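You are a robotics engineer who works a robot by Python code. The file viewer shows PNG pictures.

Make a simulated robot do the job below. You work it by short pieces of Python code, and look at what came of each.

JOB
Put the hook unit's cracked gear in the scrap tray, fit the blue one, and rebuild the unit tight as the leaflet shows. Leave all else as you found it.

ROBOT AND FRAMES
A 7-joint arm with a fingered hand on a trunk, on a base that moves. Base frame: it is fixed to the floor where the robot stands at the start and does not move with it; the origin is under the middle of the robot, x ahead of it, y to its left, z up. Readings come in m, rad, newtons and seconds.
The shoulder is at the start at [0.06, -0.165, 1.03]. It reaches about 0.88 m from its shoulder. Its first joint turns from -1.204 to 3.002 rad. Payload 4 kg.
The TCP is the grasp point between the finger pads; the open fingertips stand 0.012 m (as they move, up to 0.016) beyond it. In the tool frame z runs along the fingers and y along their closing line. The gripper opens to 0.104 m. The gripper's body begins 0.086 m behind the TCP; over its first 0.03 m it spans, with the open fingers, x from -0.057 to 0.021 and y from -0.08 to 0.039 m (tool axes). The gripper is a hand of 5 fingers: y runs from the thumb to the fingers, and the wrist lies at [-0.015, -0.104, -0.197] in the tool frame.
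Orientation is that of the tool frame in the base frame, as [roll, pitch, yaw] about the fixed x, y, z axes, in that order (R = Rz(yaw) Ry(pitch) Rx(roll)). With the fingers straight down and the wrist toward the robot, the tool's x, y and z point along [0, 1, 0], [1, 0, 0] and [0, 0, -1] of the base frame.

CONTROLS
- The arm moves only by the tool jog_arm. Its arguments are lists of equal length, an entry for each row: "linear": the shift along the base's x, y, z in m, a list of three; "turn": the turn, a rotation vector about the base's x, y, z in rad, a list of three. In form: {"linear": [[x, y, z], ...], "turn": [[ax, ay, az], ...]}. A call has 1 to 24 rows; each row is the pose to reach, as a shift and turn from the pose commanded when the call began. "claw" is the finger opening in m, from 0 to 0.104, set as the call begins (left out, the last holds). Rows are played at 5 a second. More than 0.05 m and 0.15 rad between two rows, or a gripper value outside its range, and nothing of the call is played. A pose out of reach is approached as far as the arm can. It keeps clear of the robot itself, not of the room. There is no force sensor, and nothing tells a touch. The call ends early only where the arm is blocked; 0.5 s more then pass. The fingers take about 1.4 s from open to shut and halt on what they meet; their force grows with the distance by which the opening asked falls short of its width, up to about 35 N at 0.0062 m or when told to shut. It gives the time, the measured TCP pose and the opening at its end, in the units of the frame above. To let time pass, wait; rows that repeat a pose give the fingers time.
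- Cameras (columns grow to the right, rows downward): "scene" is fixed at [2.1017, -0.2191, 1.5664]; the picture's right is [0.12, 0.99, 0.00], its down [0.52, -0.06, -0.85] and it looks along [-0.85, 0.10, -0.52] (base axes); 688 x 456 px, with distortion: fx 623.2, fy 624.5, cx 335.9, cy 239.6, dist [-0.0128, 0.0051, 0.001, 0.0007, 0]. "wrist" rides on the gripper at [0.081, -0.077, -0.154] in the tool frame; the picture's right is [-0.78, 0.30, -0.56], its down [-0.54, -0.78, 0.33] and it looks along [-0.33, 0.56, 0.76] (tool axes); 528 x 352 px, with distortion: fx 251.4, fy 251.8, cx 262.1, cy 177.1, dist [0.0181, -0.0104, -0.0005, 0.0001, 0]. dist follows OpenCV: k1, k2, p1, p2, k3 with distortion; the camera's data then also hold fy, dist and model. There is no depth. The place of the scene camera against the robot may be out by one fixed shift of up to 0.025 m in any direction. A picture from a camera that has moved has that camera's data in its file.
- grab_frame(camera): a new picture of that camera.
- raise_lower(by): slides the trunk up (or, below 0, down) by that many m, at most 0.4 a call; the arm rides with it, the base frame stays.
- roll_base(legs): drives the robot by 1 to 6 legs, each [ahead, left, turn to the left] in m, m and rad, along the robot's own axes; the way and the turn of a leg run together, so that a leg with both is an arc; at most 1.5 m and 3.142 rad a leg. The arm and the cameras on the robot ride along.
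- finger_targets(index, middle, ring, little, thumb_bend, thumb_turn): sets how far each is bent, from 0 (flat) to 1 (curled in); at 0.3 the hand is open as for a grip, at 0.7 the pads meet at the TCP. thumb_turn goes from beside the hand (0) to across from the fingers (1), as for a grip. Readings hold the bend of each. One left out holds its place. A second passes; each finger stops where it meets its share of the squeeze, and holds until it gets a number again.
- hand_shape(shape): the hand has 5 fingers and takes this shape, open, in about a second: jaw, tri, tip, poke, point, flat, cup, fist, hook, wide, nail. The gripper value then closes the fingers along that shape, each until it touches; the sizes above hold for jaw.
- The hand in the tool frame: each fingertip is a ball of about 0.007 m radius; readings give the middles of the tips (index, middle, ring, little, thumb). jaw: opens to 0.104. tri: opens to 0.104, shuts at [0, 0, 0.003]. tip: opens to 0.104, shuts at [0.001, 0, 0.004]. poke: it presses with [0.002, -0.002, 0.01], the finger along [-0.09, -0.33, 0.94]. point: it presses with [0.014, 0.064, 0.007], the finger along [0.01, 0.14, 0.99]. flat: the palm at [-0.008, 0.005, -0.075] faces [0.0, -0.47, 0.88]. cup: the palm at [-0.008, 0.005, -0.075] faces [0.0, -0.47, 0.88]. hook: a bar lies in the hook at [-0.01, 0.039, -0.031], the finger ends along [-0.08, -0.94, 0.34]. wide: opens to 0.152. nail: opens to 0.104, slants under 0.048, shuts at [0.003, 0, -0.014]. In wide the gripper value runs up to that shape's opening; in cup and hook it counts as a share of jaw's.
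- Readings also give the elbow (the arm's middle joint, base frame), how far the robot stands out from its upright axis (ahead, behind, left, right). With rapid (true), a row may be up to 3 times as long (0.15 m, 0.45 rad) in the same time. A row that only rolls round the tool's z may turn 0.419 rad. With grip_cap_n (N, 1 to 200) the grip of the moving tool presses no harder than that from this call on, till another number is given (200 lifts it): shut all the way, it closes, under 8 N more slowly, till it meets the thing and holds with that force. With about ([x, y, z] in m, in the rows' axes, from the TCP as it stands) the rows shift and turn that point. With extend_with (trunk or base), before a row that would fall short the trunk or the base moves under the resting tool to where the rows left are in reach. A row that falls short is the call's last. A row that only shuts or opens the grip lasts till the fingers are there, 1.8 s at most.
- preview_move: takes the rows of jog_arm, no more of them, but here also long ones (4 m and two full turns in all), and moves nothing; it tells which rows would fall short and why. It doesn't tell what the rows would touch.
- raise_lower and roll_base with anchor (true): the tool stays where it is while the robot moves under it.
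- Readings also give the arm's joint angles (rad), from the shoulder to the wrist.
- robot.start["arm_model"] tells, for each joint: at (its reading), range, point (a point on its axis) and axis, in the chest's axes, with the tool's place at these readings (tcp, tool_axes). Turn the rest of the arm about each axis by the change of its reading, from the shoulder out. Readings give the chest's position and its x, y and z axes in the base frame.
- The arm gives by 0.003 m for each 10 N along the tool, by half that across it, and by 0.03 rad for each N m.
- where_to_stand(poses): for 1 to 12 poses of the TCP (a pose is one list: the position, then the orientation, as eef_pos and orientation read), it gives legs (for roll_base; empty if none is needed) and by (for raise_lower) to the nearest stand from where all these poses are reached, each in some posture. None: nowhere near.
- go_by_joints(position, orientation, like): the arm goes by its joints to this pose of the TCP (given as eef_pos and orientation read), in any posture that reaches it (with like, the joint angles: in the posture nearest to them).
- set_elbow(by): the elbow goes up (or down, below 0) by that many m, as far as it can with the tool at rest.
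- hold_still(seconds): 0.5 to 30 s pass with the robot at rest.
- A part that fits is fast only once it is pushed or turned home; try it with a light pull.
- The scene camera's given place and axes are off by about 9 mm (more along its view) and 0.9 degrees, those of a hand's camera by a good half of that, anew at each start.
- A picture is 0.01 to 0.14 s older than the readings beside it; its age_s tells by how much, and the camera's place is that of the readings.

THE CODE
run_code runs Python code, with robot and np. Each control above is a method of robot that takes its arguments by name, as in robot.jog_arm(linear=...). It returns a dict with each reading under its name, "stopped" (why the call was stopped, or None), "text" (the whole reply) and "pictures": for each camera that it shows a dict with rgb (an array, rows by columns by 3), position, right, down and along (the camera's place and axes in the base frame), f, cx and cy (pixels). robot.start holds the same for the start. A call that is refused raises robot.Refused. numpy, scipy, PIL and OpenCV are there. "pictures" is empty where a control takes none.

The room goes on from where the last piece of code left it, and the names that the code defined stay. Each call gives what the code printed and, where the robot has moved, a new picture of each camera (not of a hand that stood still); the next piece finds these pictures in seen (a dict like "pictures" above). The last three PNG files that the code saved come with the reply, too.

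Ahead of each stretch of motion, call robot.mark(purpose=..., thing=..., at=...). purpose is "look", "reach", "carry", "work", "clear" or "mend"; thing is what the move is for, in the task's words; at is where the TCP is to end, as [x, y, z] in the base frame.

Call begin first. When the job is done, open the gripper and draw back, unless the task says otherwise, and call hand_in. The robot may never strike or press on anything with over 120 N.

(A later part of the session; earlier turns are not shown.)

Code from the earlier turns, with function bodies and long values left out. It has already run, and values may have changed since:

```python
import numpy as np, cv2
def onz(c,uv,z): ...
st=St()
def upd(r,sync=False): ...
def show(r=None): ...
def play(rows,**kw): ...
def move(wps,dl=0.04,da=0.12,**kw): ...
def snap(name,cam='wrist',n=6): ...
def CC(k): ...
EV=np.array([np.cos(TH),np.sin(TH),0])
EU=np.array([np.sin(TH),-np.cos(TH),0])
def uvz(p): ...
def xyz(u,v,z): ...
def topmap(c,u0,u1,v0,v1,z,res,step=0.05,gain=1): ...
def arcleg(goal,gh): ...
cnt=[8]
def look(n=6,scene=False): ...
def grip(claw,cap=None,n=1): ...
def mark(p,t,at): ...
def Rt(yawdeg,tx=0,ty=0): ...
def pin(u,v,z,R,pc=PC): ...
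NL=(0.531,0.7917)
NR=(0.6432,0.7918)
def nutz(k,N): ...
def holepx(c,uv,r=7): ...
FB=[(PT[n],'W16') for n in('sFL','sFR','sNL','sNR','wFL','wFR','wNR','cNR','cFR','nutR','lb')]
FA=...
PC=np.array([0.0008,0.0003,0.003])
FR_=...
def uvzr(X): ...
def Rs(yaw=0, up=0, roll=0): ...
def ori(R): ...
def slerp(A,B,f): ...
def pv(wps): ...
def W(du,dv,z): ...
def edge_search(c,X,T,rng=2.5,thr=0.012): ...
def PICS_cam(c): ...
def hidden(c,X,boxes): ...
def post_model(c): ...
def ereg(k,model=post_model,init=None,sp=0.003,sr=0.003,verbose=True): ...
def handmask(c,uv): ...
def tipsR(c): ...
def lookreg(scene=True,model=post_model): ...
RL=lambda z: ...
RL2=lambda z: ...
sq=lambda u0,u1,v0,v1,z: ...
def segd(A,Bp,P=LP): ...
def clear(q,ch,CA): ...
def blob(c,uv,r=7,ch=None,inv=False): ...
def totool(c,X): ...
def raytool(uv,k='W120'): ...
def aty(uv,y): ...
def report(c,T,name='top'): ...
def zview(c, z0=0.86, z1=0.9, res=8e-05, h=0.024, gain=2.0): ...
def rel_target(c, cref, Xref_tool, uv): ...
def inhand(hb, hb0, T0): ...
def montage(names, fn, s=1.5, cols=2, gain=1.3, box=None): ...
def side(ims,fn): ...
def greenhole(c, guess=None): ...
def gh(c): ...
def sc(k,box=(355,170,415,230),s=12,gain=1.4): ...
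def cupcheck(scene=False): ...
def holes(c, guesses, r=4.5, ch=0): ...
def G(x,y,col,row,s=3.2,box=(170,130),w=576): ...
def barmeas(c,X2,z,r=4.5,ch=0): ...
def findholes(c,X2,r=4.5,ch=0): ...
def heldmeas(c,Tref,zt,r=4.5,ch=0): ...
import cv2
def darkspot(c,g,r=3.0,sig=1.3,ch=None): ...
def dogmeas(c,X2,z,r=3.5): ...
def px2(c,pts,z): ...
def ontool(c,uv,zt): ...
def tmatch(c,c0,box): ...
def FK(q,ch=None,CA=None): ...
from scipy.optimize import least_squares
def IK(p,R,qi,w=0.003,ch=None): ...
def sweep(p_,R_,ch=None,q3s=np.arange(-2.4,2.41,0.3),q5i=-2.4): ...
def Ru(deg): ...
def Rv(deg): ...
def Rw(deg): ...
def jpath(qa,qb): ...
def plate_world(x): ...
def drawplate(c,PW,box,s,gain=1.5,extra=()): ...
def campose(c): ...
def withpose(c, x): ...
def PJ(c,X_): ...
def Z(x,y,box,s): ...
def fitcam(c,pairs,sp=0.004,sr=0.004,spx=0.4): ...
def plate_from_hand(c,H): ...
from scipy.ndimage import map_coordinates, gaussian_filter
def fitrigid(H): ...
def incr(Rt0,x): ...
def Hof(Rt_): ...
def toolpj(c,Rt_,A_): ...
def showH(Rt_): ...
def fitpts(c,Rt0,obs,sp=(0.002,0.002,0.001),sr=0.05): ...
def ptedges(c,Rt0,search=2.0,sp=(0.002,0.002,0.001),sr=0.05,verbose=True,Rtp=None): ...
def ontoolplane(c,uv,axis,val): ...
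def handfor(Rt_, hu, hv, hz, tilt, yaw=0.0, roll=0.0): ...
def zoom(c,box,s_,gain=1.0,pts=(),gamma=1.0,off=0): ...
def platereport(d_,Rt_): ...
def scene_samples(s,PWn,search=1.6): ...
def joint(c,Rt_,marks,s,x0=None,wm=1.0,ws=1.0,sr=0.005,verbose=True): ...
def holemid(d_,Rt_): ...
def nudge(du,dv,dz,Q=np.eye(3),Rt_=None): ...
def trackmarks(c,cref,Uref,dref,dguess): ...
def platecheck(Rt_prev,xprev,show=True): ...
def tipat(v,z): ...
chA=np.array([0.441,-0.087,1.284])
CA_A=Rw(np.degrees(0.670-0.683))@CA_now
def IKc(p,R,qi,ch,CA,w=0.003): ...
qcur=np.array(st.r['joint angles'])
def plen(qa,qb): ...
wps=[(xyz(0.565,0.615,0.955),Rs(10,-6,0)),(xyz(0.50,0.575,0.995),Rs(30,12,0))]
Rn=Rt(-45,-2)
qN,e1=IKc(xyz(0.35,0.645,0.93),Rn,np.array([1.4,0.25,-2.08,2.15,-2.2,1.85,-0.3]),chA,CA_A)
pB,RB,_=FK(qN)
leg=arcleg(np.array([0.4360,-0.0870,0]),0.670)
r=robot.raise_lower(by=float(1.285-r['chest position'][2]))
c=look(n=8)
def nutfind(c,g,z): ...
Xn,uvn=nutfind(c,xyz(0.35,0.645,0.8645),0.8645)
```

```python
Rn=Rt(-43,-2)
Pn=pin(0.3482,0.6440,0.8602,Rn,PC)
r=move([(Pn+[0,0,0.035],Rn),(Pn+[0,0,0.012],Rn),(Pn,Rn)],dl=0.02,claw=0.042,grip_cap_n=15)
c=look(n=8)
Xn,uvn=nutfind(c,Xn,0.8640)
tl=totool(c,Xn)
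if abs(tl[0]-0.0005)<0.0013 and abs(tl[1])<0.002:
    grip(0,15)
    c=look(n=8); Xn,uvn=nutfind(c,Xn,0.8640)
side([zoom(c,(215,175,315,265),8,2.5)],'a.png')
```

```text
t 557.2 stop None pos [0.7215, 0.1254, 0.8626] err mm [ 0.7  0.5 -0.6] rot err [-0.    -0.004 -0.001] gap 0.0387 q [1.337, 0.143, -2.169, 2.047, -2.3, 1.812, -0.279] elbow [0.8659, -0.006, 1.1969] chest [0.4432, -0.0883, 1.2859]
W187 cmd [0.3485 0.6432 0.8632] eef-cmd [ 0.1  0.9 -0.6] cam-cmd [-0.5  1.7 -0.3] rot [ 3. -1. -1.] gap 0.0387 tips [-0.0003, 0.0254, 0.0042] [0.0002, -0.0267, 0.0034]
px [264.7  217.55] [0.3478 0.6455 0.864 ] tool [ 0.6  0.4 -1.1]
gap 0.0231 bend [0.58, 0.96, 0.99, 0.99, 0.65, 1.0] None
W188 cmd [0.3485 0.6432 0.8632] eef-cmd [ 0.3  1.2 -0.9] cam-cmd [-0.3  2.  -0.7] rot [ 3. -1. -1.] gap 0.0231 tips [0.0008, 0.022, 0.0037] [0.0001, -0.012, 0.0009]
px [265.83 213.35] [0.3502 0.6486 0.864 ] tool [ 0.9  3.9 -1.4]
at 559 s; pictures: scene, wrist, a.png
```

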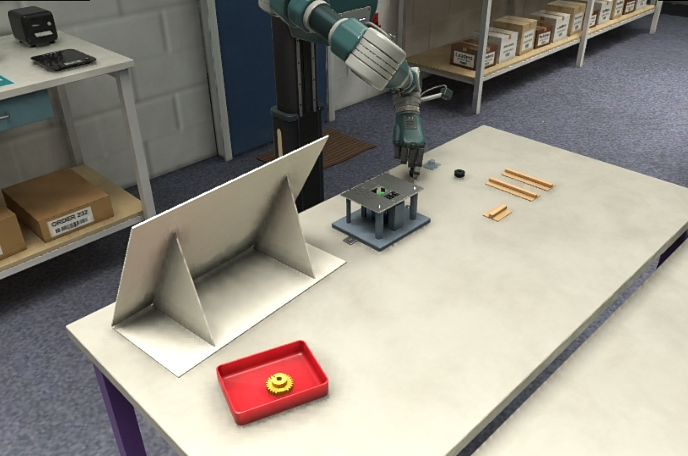

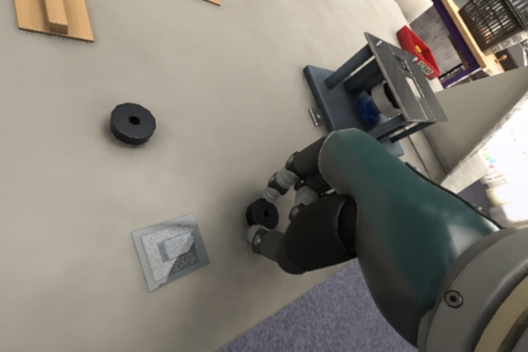

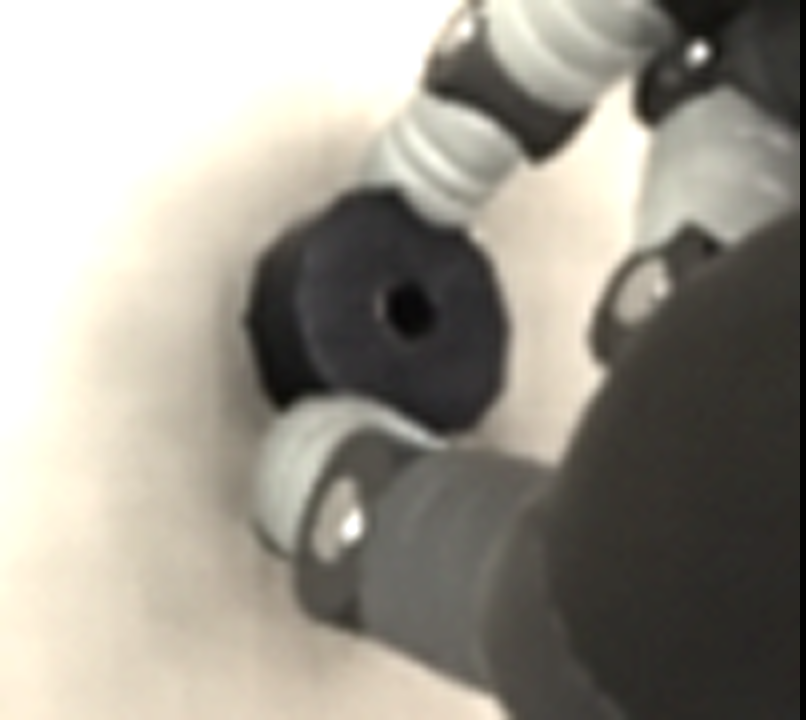

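```python
mark('carry','left thumb nut',xyz(0.531,0.7917,0.951))
r=move([(st.p+[0,0,0.008],Rn),(st.p+[0,0,0.025],Rn)])
c=look(n=12); 
Xn,uvn=nutfind(c,Xn+[0,0,0.025],c['tcpc'][2]+0.0014)
montage(['W187','W188','W%d'%cnt[0],'W33'],'a.png',9,box=(225,180,305,260),gain=2.8)
```

```text
t 560.0 stop None pos [0.7197, 0.1274, 0.8873] err mm [-1.1  2.5 -0.9] rot err [-0.    -0.004 -0.001] gap 0.0226 q [1.377, 0.152, -2.131, 2.094, -2.257, 1.845, -0.281] elbow [0.872, -0.0057, 1.2106] chest [0.4432, -0.0884, 1.2859]
W189 cmd [0.3485 0.6432 0.8882] eef-cmd [-2.6  0.7 -0.9] cam-cmd [-0.6 -0.3 -2.4] rot [ 3. -1. -3.] gap 0.0226 tips [0.0005, 0.0218, 0.0034] [0.0003, -0.0124, 0.0021]
px [266.07 213.28] [0.3502 0.6463 0.8871] tool [ 0.7  4.2 -1.2]
at 560 s; pictures: scene, wrist, a.png
```

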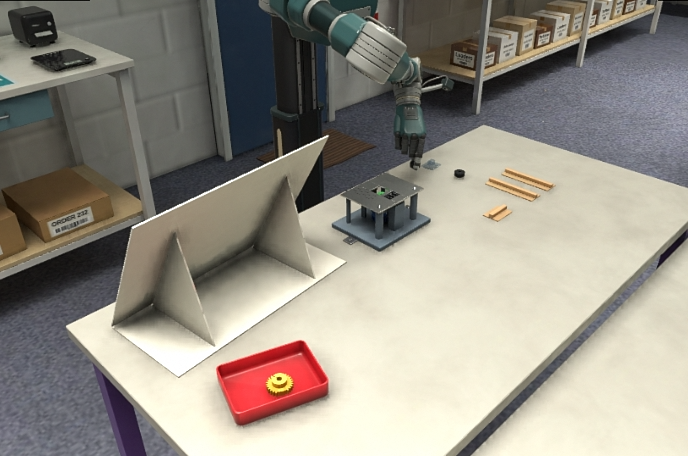

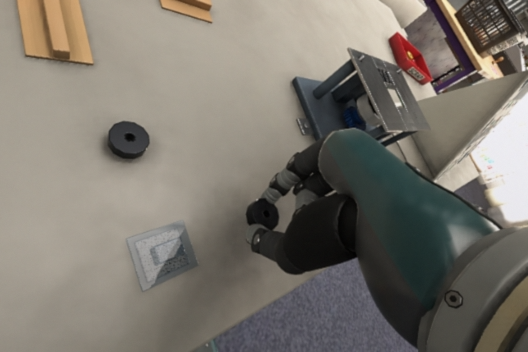

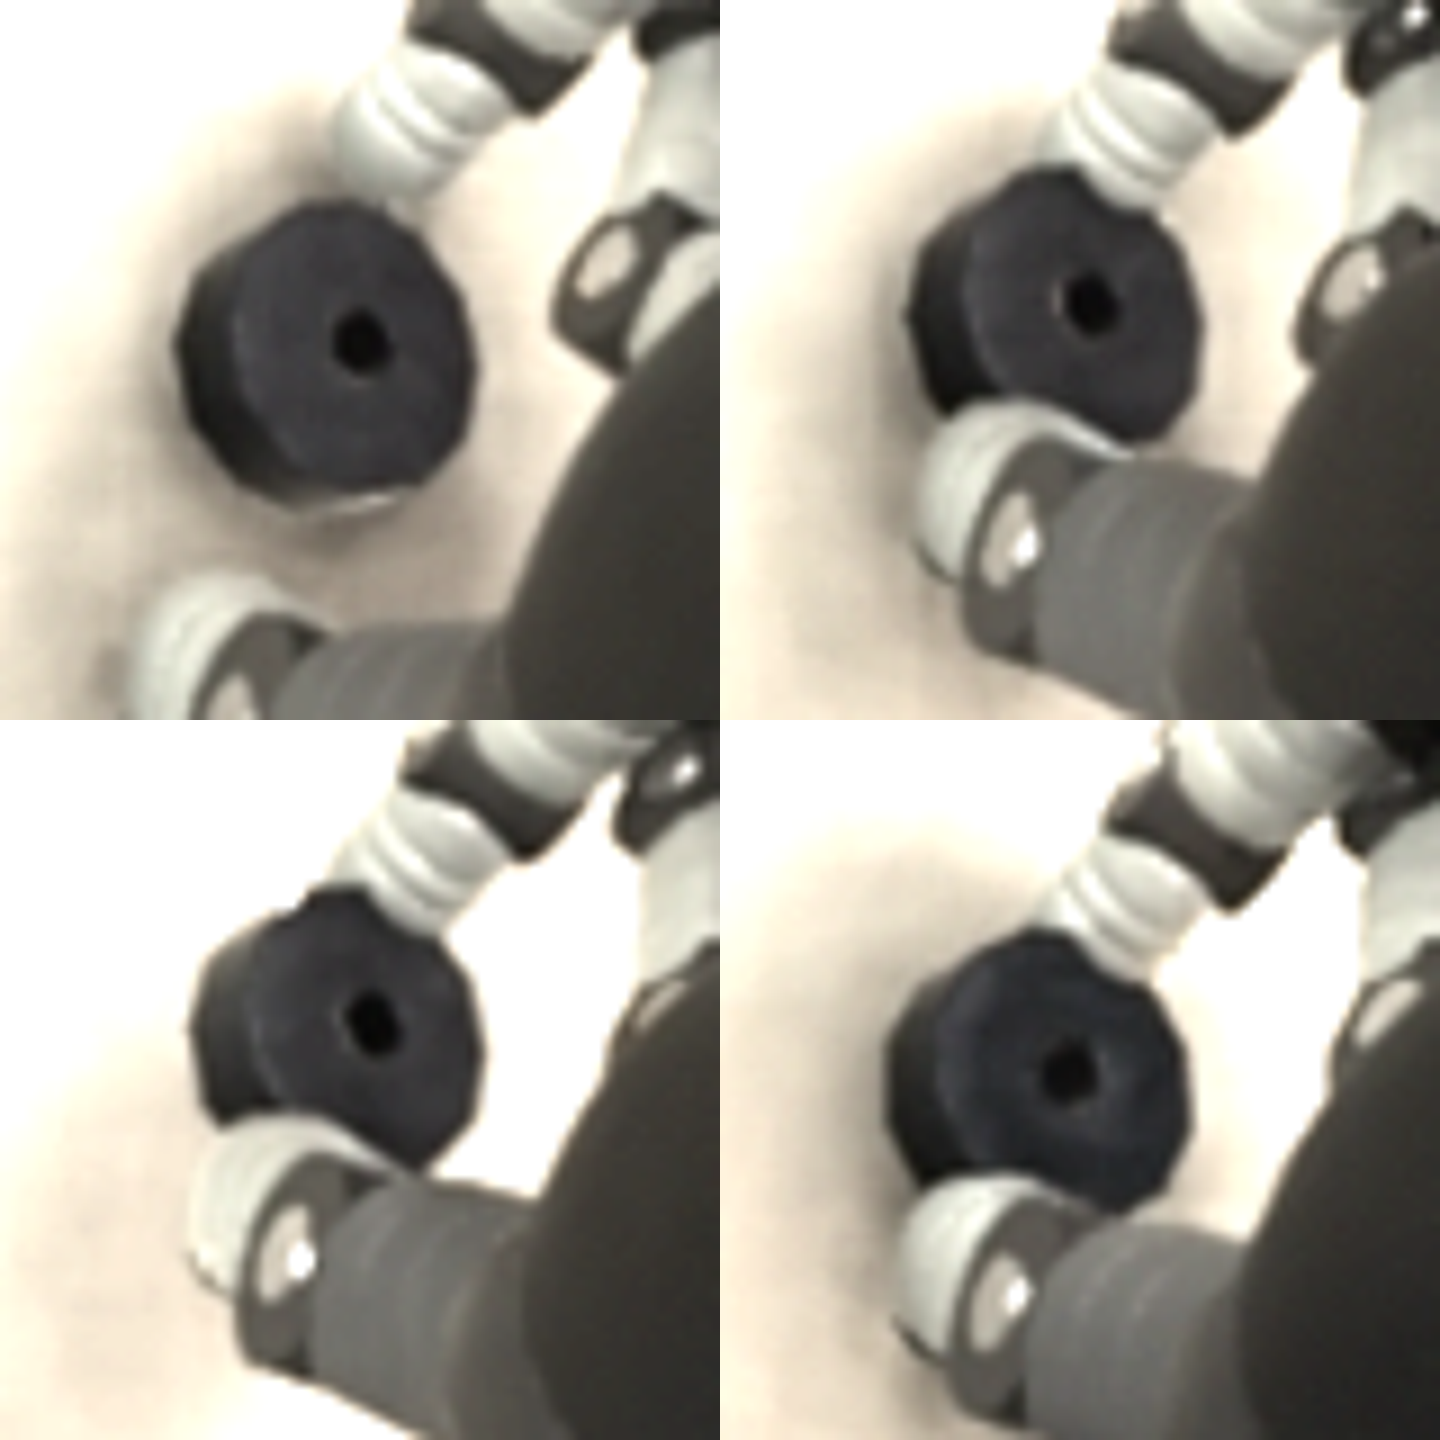

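```python
NT=np.array([0.0007,0.0042,-0.0013])      # nut's top centre in the tool frame
def nutat(N,yaw,ztop,nt=None,off=(0,0)):
    R=Rt(yaw,-2); return xyz(N[0]+off[0],N[1]+off[1],ztop)-R@(NT if nt is None else nt), R
print(NL,NR)
wps=[(xyz(0.365,0.657,0.935),Rt(-40,-2)),(xyz(0.42,0.70,0.980),Rt(-20,-2)),(xyz(0.49,0.76,0.992),Rt(8,-2)),nutat(NL,20,0.988)]
print(pv(wps+[nutat(NL,20,0.951),nutat(NL,-70,0.951),nutat(NL,-160,0.951)]))
r=move(wps,dl=0.035,da=0.13)
c=look(n=12,scene=True); k='W%d'%cnt[0]
side([topmap(c,0.495,0.68,0.68,0.83,0.9335,0.00014,0.01,1.2)],'a.png')
print([ (np.round(uvz(a),4).tolist(),b) for a,b in FB]); print([ (np.round(uvz(a),4).tolist(),b) for a,b in FA]); print([ (np.round(uvz(a),4).tolist(),b) for a,b in FR_])
```

```text
(0.531, 0.7917) (0.6432, 0.7918)
every row is in reach
t 562.8 stop None pos [0.9497, 0.0708, 0.9863] err mm [ 0.9  1.  -0.3] rot err [ 0.005 -0.001 -0.001] gap 0.0222 q [1.826, 1.145, -2.213, 2.121, -2.33, 0.682, -2.124] elbow [0.8985, -0.3247, 1.3102] chest [0.4441, -0.0903, 1.2815]
W190 cmd [0.5331 0.788  0.9866] eef-cmd [-0.2  1.3 -0.3] cam-cmd [-1.8  1.6 -1.3] rot [ 7.  0. -2.] gap 0.0222 tips [-0.0009, 0.0222, 0.0041] [0.0002, -0.012, 0.0014]
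[([0.5708, 0.7864, 0.9349], 'W16'), ([0.6023, 0.7861, 0.9349], 'W16'), ([0.5711, 0.7656, 0.9345], 'W16'), ([0.6028, 0.7656, 0.9343], 'W16'), ([0.5707, 0.7577, 0.9344], 'W16'), ([0.6024, 0.7579, 0.9347], 'W16'), ([0.6028, 0.728, 0.9339], 'W16'), ([0.6602, 0.6943, 0.9334], 'W16'), ([0.6594, 0.806, 0.9332], 'W16'), ([0.643, 0.7918, 0.948], 'W16'), ([0.7454, 0.7974, 0.8521], 'W16')]
[([0.514, 0.8057, 0.9336], 'W18'), ([0.514, 0.6938, 0.9327], 'W18'), ([0.4804, 0.7573, 0.8502], 'W18'), ([0.4806, 0.7345, 0.8514], 'W18'), ([0.5707, 0.7577, 0.9344], 'W18'), ([0.571, 0.7278, 0.933], 'W18'), ([0.5708, 0.7864, 0.9349], 'W18'), ([0.643, 0.7918, 0.948], 'W18'), ([0.5872, 0.7453, 0.9247], 'W18'), ([0.5035, 0.8199, 0.8594], 'W18')]
[([0.514, 0.8057, 0.9336], 'W37'), ([0.514, 0.6938, 0.9327], 'W37'), ([0.4804, 0.7573, 0.8502], 'W37'), ([0.5707, 0.7577, 0.9344], 'W37'), ([0.571, 0.7278, 0.933], 'W37'), ([0.6024, 0.7579, 0.9347], 'W37'), ([0.6028, 0.728, 0.9339], 'W37'), ([0.5708, 0.7864, 0.9349], 'W37'), ([0.6023, 0.7861, 0.9349], 'W37'), ([0.6028, 0.7656, 0.9343], 'W37'), ([0.7454, 0.7974, 0.8521], 'W37'), ([0.5872, 0.7453, 0.9247], 'W37'), ([0.531, 0.7917, 0.9335], 'W37')]
at 563 s; pictures: scene, wrist, a.png
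```

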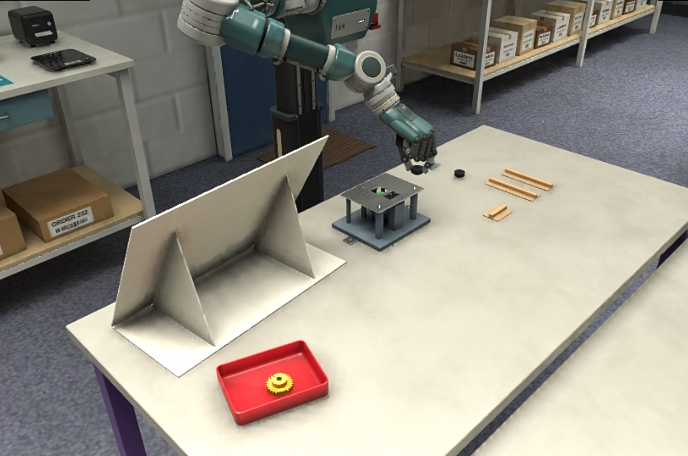

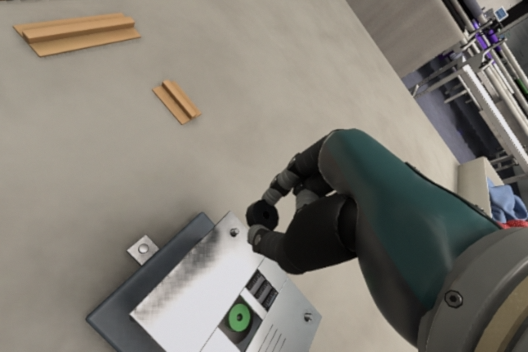

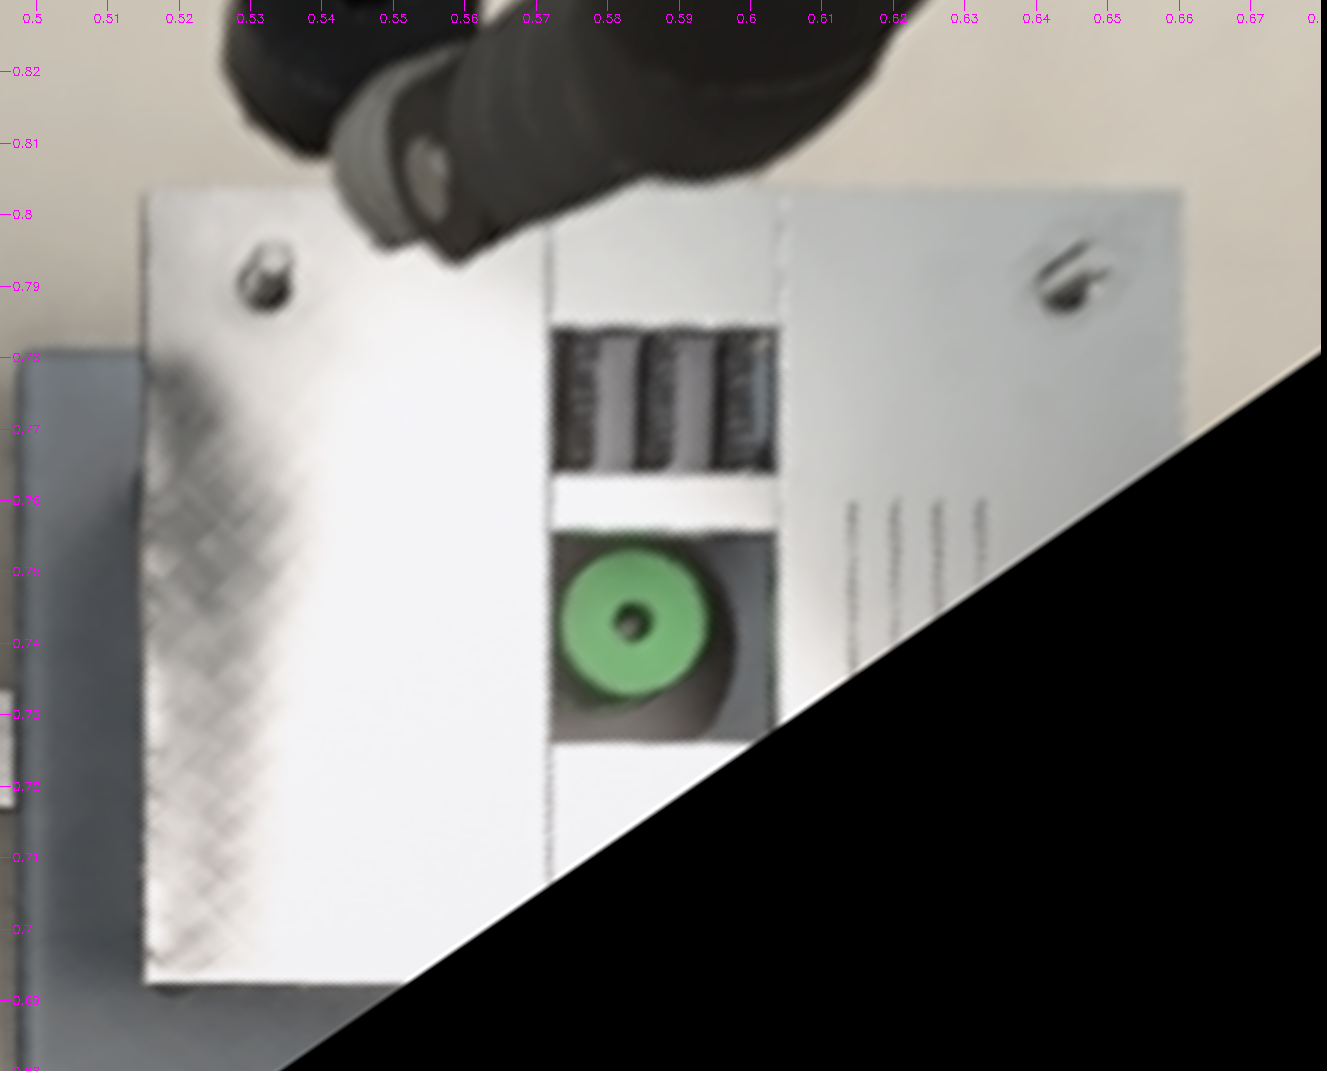

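```python
OCCE=[('cFL','cFR',30),('cFR','cNR',24),('cFL','cNL',26),('cNL','cNR',30),('sFL','sNL',5),('sNL','sNR',7),('wFL','wNL',7),('wNL','wNR',7),('sFR','sNR',5),('sFL','sFR',7),('wFR','wNR',7),('wFL','wFR',7)]
PW0=plate_world(np.zeros(6))
def platereg(k,init=None,sr=0.003,verbose=True,search=4.0):
    c=CC(k); I=gaussian_filter(c['rgb'].astype(float),(0.6,0.6,0)); x=np.zeros(6) if init is None else init.copy()
    cam=np.array(c['position']); cen={'c':xyz(0.587,0.75,0.9335),'s':xyz(0.587,0.776,0.9335),'w':xyz(0.587,0.7427,0.9335)}
    for rng in (search,3,2,1.3,1.2):
        d_=withpose(c,x); S_=[]
        for a,b,n in OCCE:
            mid=(PW0[a]+PW0[b])/2; out=(mid-cen[a[0]])*(1 if a[0]=='c' else -1); out[2]=0
            e_=PW0[b]-PW0[a]; out-=e_*(out@e_)/(e_@e_); out/=np.linalg.norm(out)   # away from the metal
            occl=(cam-mid)@out<0
            wt=1.0 if occl else 0.35
            Xs=np.array([PW0[a]+e_*t_ for t_ in np.linspace(0.12 if a[0]!='c' else 0.03,0.88 if a[0]!='c' else 0.97,n)])
            if not occl: Xs=Xs-np.array([0,0,0.0008])
            U0=PJ(d_,Xs); U1=PJ(d_,Xs+e_*0.01); hm=handmask(d_,U0)
            for X0,u0_,u1_,h_ in zip(Xs,U0,U1,hm):
                if h_ or not(6<u0_[0]<521 and 6<u0_[1]<345) or np.hypot(u0_[0]-262,u0_[1]-218)<26: continue
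                tg=(u1_-u0_)/np.linalg.norm(u1_-u0_); nr=np.array([-tg[1],tg[0]]); ss=np.arange(-rng,rng+0.01,0.1)
                def prof(o_): return np.mean([[map_coordinates(I[...,j],[u0_[1]+(ss+o_)*nr[1]+w_*tg[1],u0_[0]+(ss+o_)*nr[0]+w_*tg[0]],order=1) for j in range(3)] for w_ in(-1,1)],0)
                g_=np.linalg.norm(prof(0.6)-prof(-0.6),axis=0); j=np.argmax(g_)
                if 0<j<len(ss)-1 and g_[j]>10: S_.append((X0,u0_+ss[j]*nr,nr,wt*min(g_[j]/30,1),a+b))
        X_=np.array([q_[0] for q_ in S_]); U_=np.array([q_[1] for q_ in S_]); N_=np.array([q_[2] for q_ in S_]); w=np.array([q_[3] for q_ in S_])
        f_=lambda x: np.r_[((PJ(withpose(c,x),X_)-U_)*N_).sum(1)*w/(0.3*rng),x[:3]/0.003,x[3:]/sr]
        x=least_squares(f_,x,x_scale=1e-3,loss='cauchy').x
    d_=withpose(c,x); res=((PJ(d_,X_)-U_)*N_).sum(1); d_['xr']=x; PREG[k]=d_
    if verbose: print(k,'n',len(S_),'mad',round(np.median(abs(res)),2),'tcp',np.round(uvz(d_['tcpr']),4),'-cmd',np.round(uvz(d_['tcpr']-c['cmd'][0])*1000,1),'x',np.round(x*1000,1))
    return d_
PREG={}
d190=platereg('W190')
for k in ['W31','W32','W29','W18','W46','W47']:
    d_=platereg(k); N=NL if k<'W4' else NR
    uv=holepx(d_,PJ(d_,xyz(*N,0.952))[0]); uv=holepx(d_,uv)
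    zs=np.arange(0.94,0.97,0.0001); dd=np.linalg.norm(PJ(d_,[xyz(*N,z) for z in zs])-uv,axis=1); print('   hole px',np.round(uv,2),'z on axis',round(zs[dd.argmin()],4),'miss px',round(dd.min(),2))
def circ(im,u0,v1,res,u,v,r,col):
    cv2.circle(im,(int((u-u0)/res*16),int((v1-v)/res*16)),int(r/res*16),col,1,cv2.LINE_AA,4); return im
ims=[]
for N in (NL,NR):
    for z,r_ in ((0.9335,0.0035),(0.940,0.00225)):
        im=np.array(topmap(d190,N[0]-0.01,N[0]+0.01,N[1]-0.01,N[1]+0.01,z,0.00005,0.002,1.0)).copy(); circ(im,N[0]-0.01,N[1]+0.01,0.00005,N[0],N[1],0.00225,(255,0,0))
        if z<0.935: circ(im,N[0]-0.01,N[1]+0.01,0.00005,N[0],N[1],0.0035,(0,160,0))
        ims.append(im)
side(ims,'a.png')
```

```text
W190 n 90 mad 0.2 tcp [0.5299 0.791  0.9862] -cmd [-3.1  3.  -0.4] x [-1.4  1.4  0.9 -0.2  0.3 -0. ]
W31 n 64 mad 0.19 tcp [0.5297 0.7943 0.9561] -cmd [-0.7  1.4  1.3] x [  0.    1.4   1.1  -0.5   0.4 -14.6]
   hole px [262.74 217.83] z on axis 0.957 miss px 4.3
W32 n 64 mad 0.19 tcp [0.5297 0.7943 0.9561] -cmd [-0.7  1.4  1.3] x [  0.    1.3   1.1  -0.4   0.5 -14.5]
   hole px [262.73 217.89] z on axis 0.9569 miss px 4.26
W29 n 64 mad 0.18 tcp [0.5318 0.7939 0.9519] -cmd [ 1.4  1.  -2.9] x [  0.8   0.7  -0.   -0.4   1.6 -12.7]
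   hole px [262.77 219.61] z on axis 0.9527 miss px 0.11
W18 n 59 mad 0.16 tcp [0.531  0.7945 0.9476] -cmd [0.7 1.6 0.5] x [ -1.5  -0.2   0.6  -0.1   0.2 -11.1]
   hole px [263.93 220.28] z on axis 0.9497 miss px 0.06
W46 n 125 mad 0.31 tcp [0.6443 0.7926 0.9545] -cmd [ 0.2  1.  -0.3] x [  1.4  -0.1  -1.4 -11.4  -1.9 -11.4]
   hole px [262.81 218.49] z on axis 0.9544 miss px 0.09
W47 n 126 mad 0.3 tcp [0.6443 0.7926 0.9545] -cmd [ 0.2  1.  -0.3] x [  1.4  -0.1  -1.3 -10.7  -2.3 -11.4]
   hole px [262.79 218.54] z on axis 0.9544 miss px 0.06
at 563 s; pictures: a.png
```

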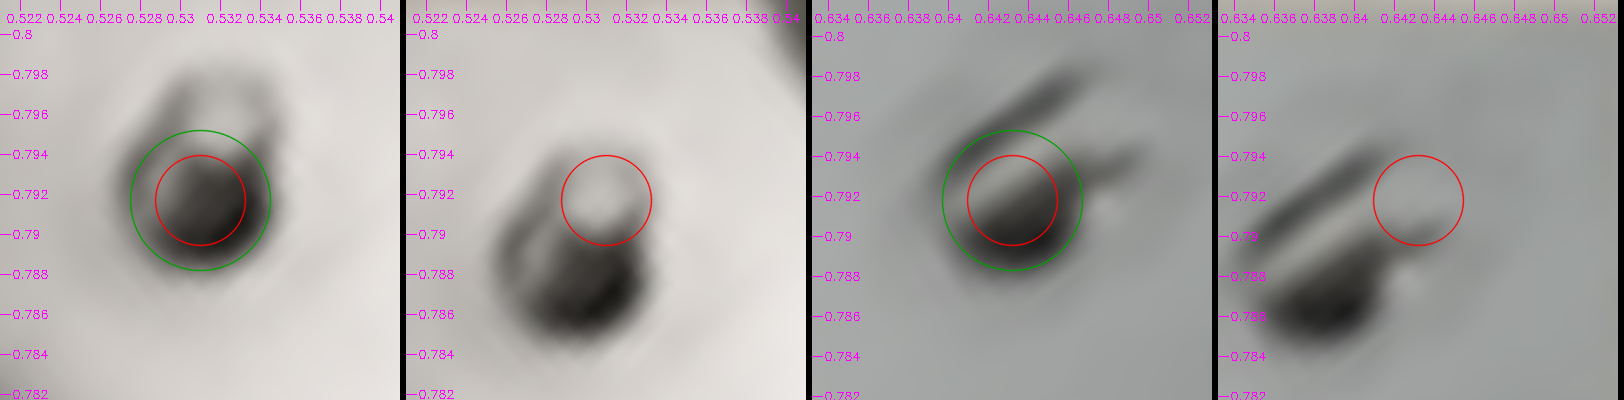

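```python
def nutmeas(N,ref=None,scene=True,guess=(266,213.3),show=True):
    c=look(n=10,scene=False); k=cnt[0]; d_=platereg('W%d'%k)
    uv=holepx(d_,guess); uv=holepx(d_,uv)
    zs=np.arange(0.94,0.975,0.0001); dd=np.linalg.norm(PJ(d_,[xyz(*N,z) for z in zs])-uv,axis=1); za=zs[dd.argmin()]
    print('hole px',np.round(uv,2),'nearest on axis z',round(za,4),'miss px',round(dd.min(),2))
    for zt in (-0.001,-0.002,-0.003):
        X_=onz(d_,uv,d_['tcpr'][2]-zt); print('   if tool z',zt*1000,'-> err mm',np.round((uvz(X_)[:2]-N)*1000,1),'z',round(X_[2],4),'tool',np.round(d_['Rr'].T@(X_-d_['tcpr'])*1000,1))
    if scene: snap('S%d'%k,'scene',16)
    return d_,uv
tg=nutat(NL,20,0.9590,off=(0.0028,-0.0026))
r=move([(tg[0]+[0,0,0.012],tg[1]),tg],dl=0.018)
dn,uvn=nutmeas(NL)
k=cnt[0]
side([zoom(CC(n),(398,160,432,198),18,1.5,[xyz(*NL,0.940),xyz(*NL,0.952)]) for n in ('S29','S%d'%k)],'a.png')
print(nutz('S29',NL),nutz('S18',NL),nutz('S16',NL),nutz('S%d'%k,NL))
```

```text
t 563.8 stop None pos [0.9489, 0.0677, 0.9564] err mm [ 0.4  1.7 -1.2] rot err [ 0.005 -0.003 -0.004] gap 0.0222 q [1.679, 1.147, -2.149, 2.087, -2.438, 0.66, -2.086] elbow [0.8978, -0.3204, 1.2871] chest [0.4459, -0.091, 1.2837]
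W191 cmd [0.5359 0.7854 0.9576] eef-cmd [-1.1  1.3 -1.2] cam-cmd [-1.6  2.  -1.9] rot [ 4.  0. -4.] gap 0.0222 tips [-0.0009, 0.0222, 0.0041] [0.0002, -0.012, 0.0014]
W191 n 73 mad 0.2 tcp [0.5332 0.789  0.9558] -cmd [-2.7  3.5 -1.8] x [-1.1  1.6  0.1 -0.6  1.1  0.7]
hole px [265.69 214.28] nearest on axis z 0.9574 miss px 0.51
   if tool z -1.0 -> err mm [0.6 0.3] z 0.9568 tool [ 0.5  3.5 -0.9]
   if tool z -2.0 -> err mm [ 0.3 -0.4] z 0.9578 tool [ 1.   2.9 -1.9]
   if tool z -3.0 -> err mm [-0.  -1.2] z 0.9588 tool [ 1.6  2.3 -2.9]
{'topedge': np.float64(0.9574), 'hole': np.float64(0.9526), 'low': np.float64(0.9298)} {'topedge': np.float64(0.9548), 'hole': np.float64(0.9494), 'low': np.float64(0.9254)} {'topedge': np.float64(0.9544), 'hole': np.float64(0.9474), 'low': np.float64(0.9256)} {'topedge': np.float64(0.9596), 'hole': np.float64(0.9548), 'low': np.float64(0.9308)}
at 564 s; pictures: scene, wrist, a.png
```

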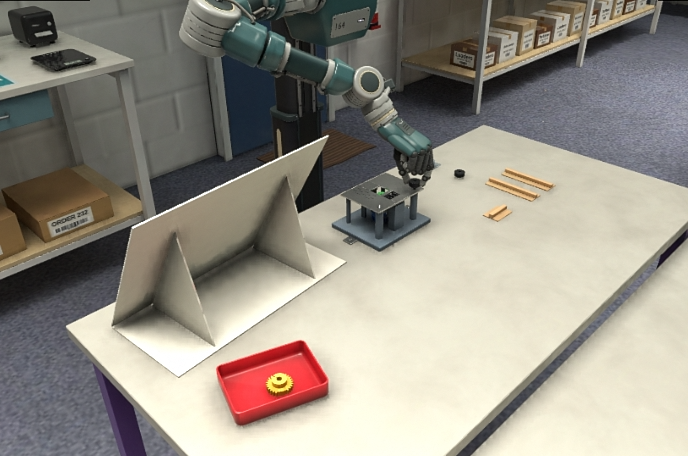

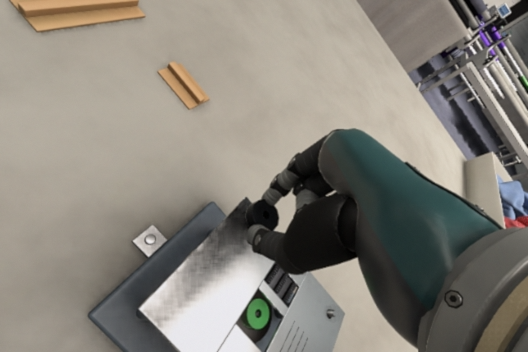

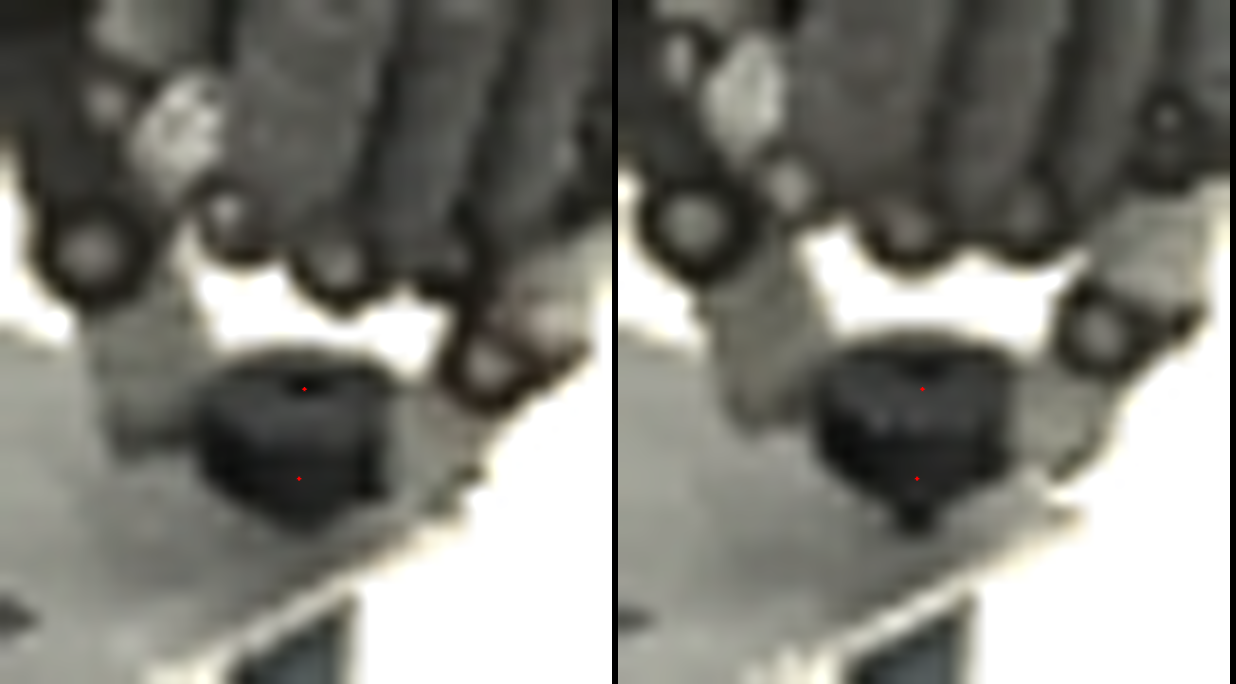

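```python
p0=st.p.copy(); R20=st.R.copy()
r=move([(p0-0.0009*EU-0.0010*EV+[0,0,0.0003],R20),(p0-0.0009*EU-0.0010*EV-[0,0,0.0013],R20),(p0-0.0009*EU-0.0010*EV-[0,0,0.0030],R20)])
dn,uvn=nutmeas(NL,guess=uvn)
k=cnt[0]
side([zoom(CC(n),(398,160,432,198),18,1.5,[xyz(*NL,0.940),xyz(*NL,0.952)]) for n in ('S29','S%d'%k)],'a.png')
print(nutz('S%d'%k,NL))
montage(['W191','W%d'%k],'b.png',9,box=(225,180,305,260),gain=2.8)
```

```text
t 564.5 stop None pos [0.949, 0.0675, 0.9541] err mm [ 1.8  1.4 -0.5] rot err [ 0.005 -0.003 -0.004] gap 0.0229 q [1.67, 1.145, -2.147, 2.086, -2.449, 0.658, -2.077] elbow [0.8991, -0.3246, 1.2894] chest [0.4457, -0.0909, 1.2838]
W192 cmd [0.535  0.7844 0.9546] eef-cmd [ 0.   2.3 -0.5] cam-cmd [-2.   3.5 -1.7] rot [ 5.  2. -3.] gap 0.0229 tips [0.0016, 0.0213, 0.0036] [0.0002, -0.012, 0.0014]
W192 n 69 mad 0.19 tcp [0.5327 0.7885 0.9535] -cmd [-2.3  4.1 -1.1] x [-0.3  0.6  0.7 -0.1 -0.2 -0.5]
hole px [264.41 213.77] nearest on axis z 0.9532 miss px 0.89
   if tool z -1.0 -> err mm [-1.  -0.7] z 0.9545 tool [ 1.7  3.2 -0.9]
   if tool z -2.0 -> err mm [-1.3 -1.5] z 0.9555 tool [ 2.3  2.7 -1.9]
   if tool z -3.0 -> err mm [-1.6 -2.3] z 0.9565 tool [ 2.8  2.1 -2.9]
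{'topedge': np.float64(0.958), 'hole': np.float64(0.9526), 'low': np.float64(0.9254)}
at 564 s; pictures: scene, wrist, a.png, b.png
```

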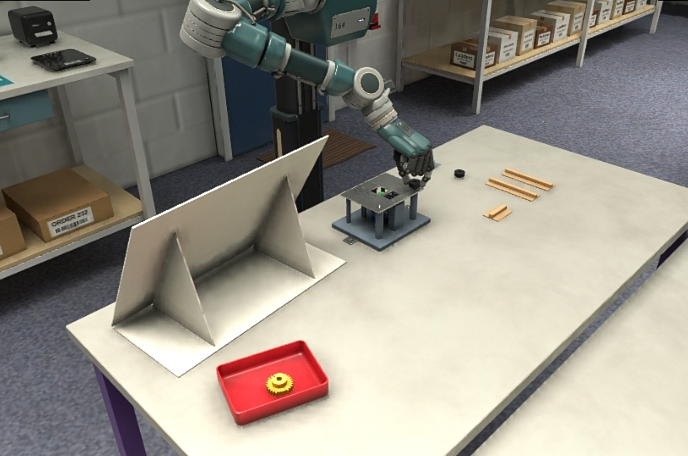

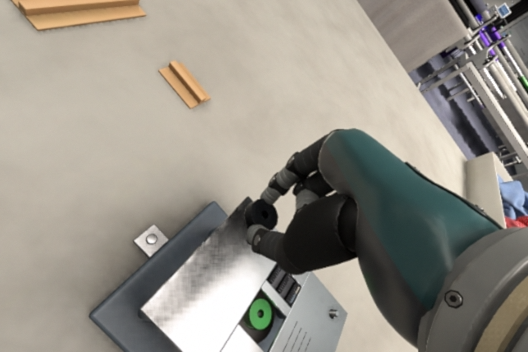

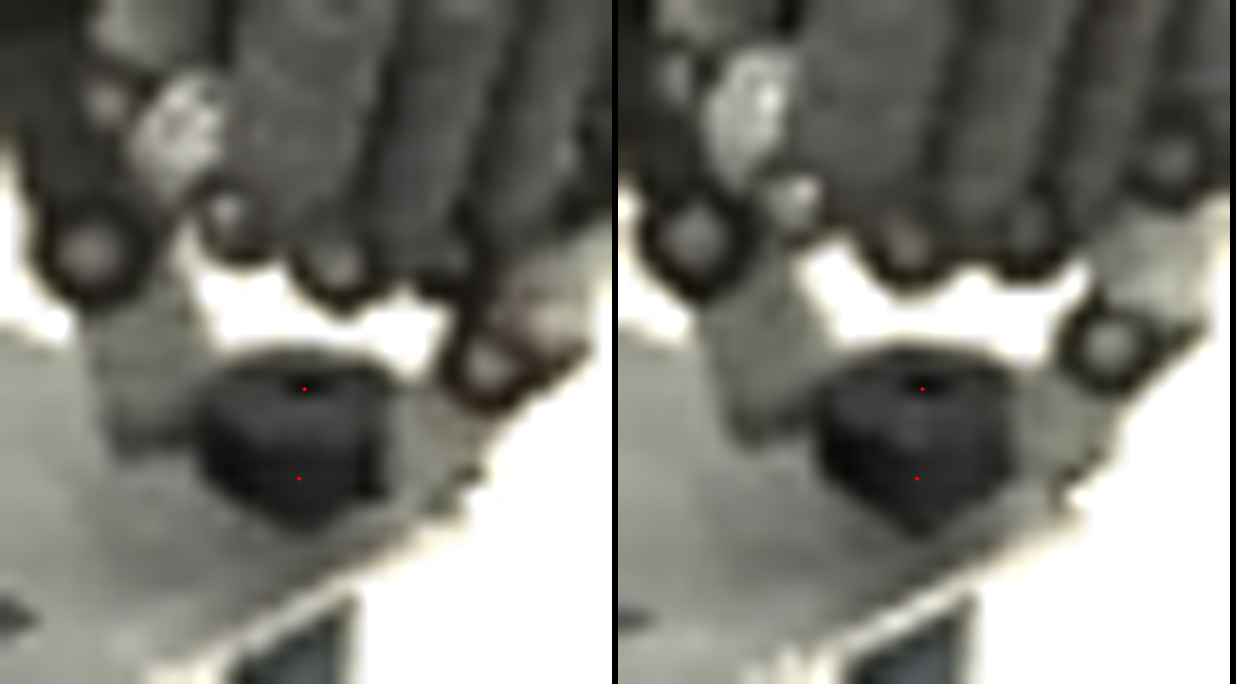

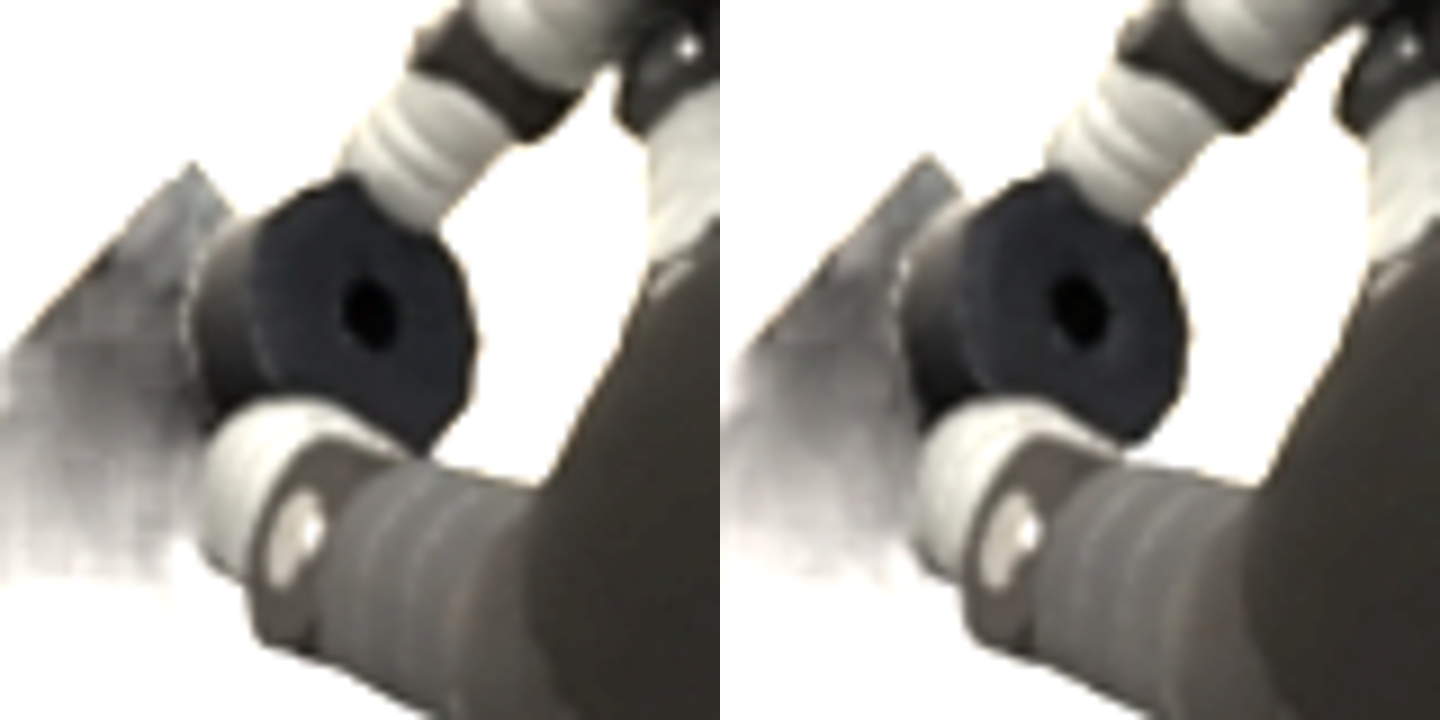

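```python
for k in ['W16','W17','W19','W21','W23','W20','W22','W24','W35','W36','W37','W38']:
    d_=platereg(k,verbose=False); N=NL if k<'W35' else NR
    R=d_['cmd'][1]; yw=round(np.degrees(np.arctan2(-(R[:,1]@EU),R[:,1]@EV)))
    uv=holepx(d_,PJ(d_,xyz(*N,0.950))[0]); uv=holepx(d_,uv)
    zs=np.arange(0.94,0.97,0.0001); dd=np.linalg.norm(PJ(d_,[xyz(*N,z) for z in zs])-uv,axis=1); za=zs[dd.argmin()]
    print(k,yw,'reg-cmd',np.round(uvz(d_['tcpr']-d_['cmd'][0])*1000,1),'nut z',round(za,4),round(dd.min(),2),'nut tool',np.round(d_['Rr'].T@(xyz(*N,za)-d_['tcpr'])*1000,1),'gap',d_['gap'])
# how far a tight nut's flats stood turned, for later comparison
side([topmap(PREG[k],N[0]-0.018,N[0]+0.018,N[1]-0.018,N[1]+0.018,0.948,0.00008,0.005,3.0) for k,N in (('W16',NL),('W35',NR))],'a.png')
```

```text
W16 -160 reg-cmd [ 0.6 -2.  -0.7] nut z 0.9465 0.04 nut tool [ 0.7 -4.4 27.2] gap 0.0437
W17 -160 reg-cmd [ 0.7 -2.1 -1. ] nut z 0.946 0.35 nut tool [ 0.2 -1.8 -0.5] gap 0.0171
W19 -160 reg-cmd [-0.5 -1.8 -0.4] nut z 0.9465 0.39 nut tool [ 1.3 -1.2  0.4] gap 0.0173
W21 -160 reg-cmd [-0.6 -1.5 -0.7] nut z 0.9469 0.41 nut tool [ 1.3 -0.8 -0. ] gap 0.0183
W23 -160 reg-cmd [-1.  -1.6 -1. ] nut z 0.9475 0.2 nut tool [ 1.7 -0.8 -0.5] gap 0.0182
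W20 20 reg-cmd [ 1.7  2.1 -0.7] nut z 0.9502 0.13 nut tool [ 2.1 -2.8 -0.6] gap 0.0159
W22 20 reg-cmd [ 0.9  1.7 -0.2] nut z 0.9507 0.13 nut tool [ 1.2 -2.6 -1.5] gap 0.0156
W24 20 reg-cmd [ 2.5  1.5 -0.5] nut z 0.951 0.05 nut tool [ 2.7 -1.9 -1.5] gap 0.0173
W35 -170 reg-cmd [-1.1  0.   0.3] nut z 0.9474 0.15 nut tool [ 1.8 -0.4 27.7] gap 0.0436
W36 -170 reg-cmd [-1.  -0.8  0.9] nut z 0.9475 0.71 nut tool [ 1.9 -0.2  0.2] gap 0.0169
W37 10 reg-cmd [ 0.7  0.5 -1.1] nut z 0.9474 1.02 nut tool [ 1.6 -0.   0.3] gap 0.0169
W38 10 reg-cmd [ 1.6  0.4 -2.4] nut z 0.9486 0.13 nut tool [ 2.4  0.3 -0.5] gap 0.0189
at 564 s; pictures: a.png
```

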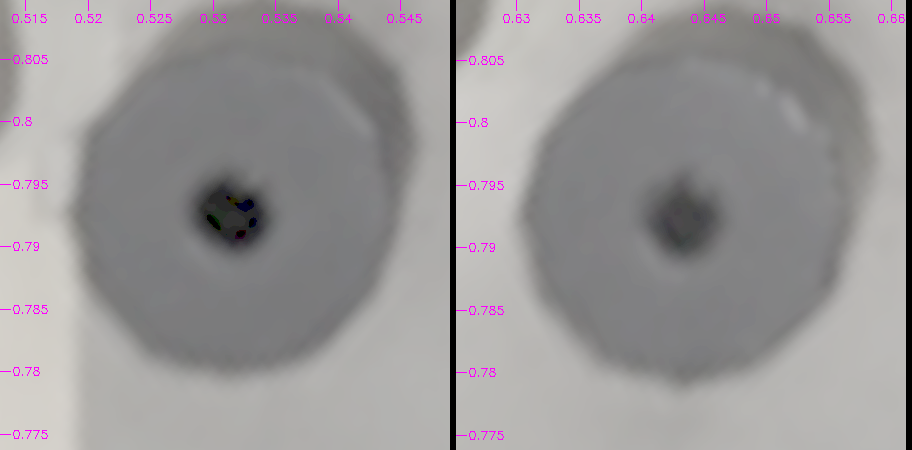

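```python
ntc=np.array([-0.0002,0.0063,0.0019])
Cc=st.p+st.R@ntc; NLc=tuple(uvz(Cc)[:2]); zc=Cc[2]; print(NLc,zc)
def stroke2(N,y0,y1,z0,z1,nt,step=8.3,**kw):
    n=int(np.ceil(abs(y1-y0)/step))+1; w=np.ones(n); w[0]=w[-1]=0.5; ss=np.cumsum(w)/w.sum()
    rows=[nutat(N,y0+s_*(y1-y0),z0+s_*(z1-z0),nt) for s_ in ss]
    r=play(rows,**kw); show(r); return r
mark('work','left thumb nut',nutat(NLc,-160,zc-0.002,ntc)[0])
r=stroke2(NLc,20,-160,zc-0.0012,zc-0.002,ntc)
SL=(0.531,0.7928)
dn,uvn=nutmeas(SL,guess=uvn)
k=cnt[0]
side([zoom(CC(n),(398,160,432,198),18,1.5,[xyz(*NL,0.940),xyz(*NL,0.952)]) for n in ('S17','S%d'%k)],'a.png')
print(nutz('S%d'%k,NL))
montage(['W192','W%d'%k],'b.png',9,box=(225,180,305,260),gain=2.8)
```

```text
(np.float64(0.5329897223327618), np.float64(0.7904849138768638)) 0.9528752382966141
t 569.4 stop None pos [0.9543, 0.0777, 0.9531] err mm [0.1 1.  0.5] rot err [ 0.     0.002 -0.003] gap 0.0218 q [1.564, 0.501, -1.986, 1.241, -1.199, 1.815, 0.349] elbow [0.9218, -0.1048, 1.2715] chest [0.4453, -0.0897, 1.2783]
W193 cmd [0.531  0.7965 0.9526] eef-cmd [-0.7  0.7  0.5] cam-cmd [-2.2 -1.  -1.7] rot [-4.  1. -4.] gap 0.0218 tips [0.0006, 0.0227, 0.0043] [0.0001, -0.0122, 0.0031]
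W193 n 111 mad 0.16 tcp [0.5292 0.796  0.9507] -cmd [-1.8 -0.5 -1.8] x [ 0.4  0.4 -0.1  0.7 -0.1  1.4]
hole px [265.05 214.32] nearest on axis z 0.9509 miss px 0.01
   if tool z -1.0 -> err mm [0.3 0.6] z 0.9517 tool [ 1.   3.1 -0.9]
   if tool z -2.0 -> err mm [0.6 1.4] z 0.9527 tool [ 1.6  2.5 -1.9]
   if tool z -3.0 -> err mm [0.9 2.2] z 0.9537 tool [ 2.1  2.  -2.9]
{'topedge': np.float64(0.9574), 'hole': np.float64(0.9526), 'low': np.float64(0.9256)}
at 569 s; pictures: scene, wrist, a.png, b.png
```

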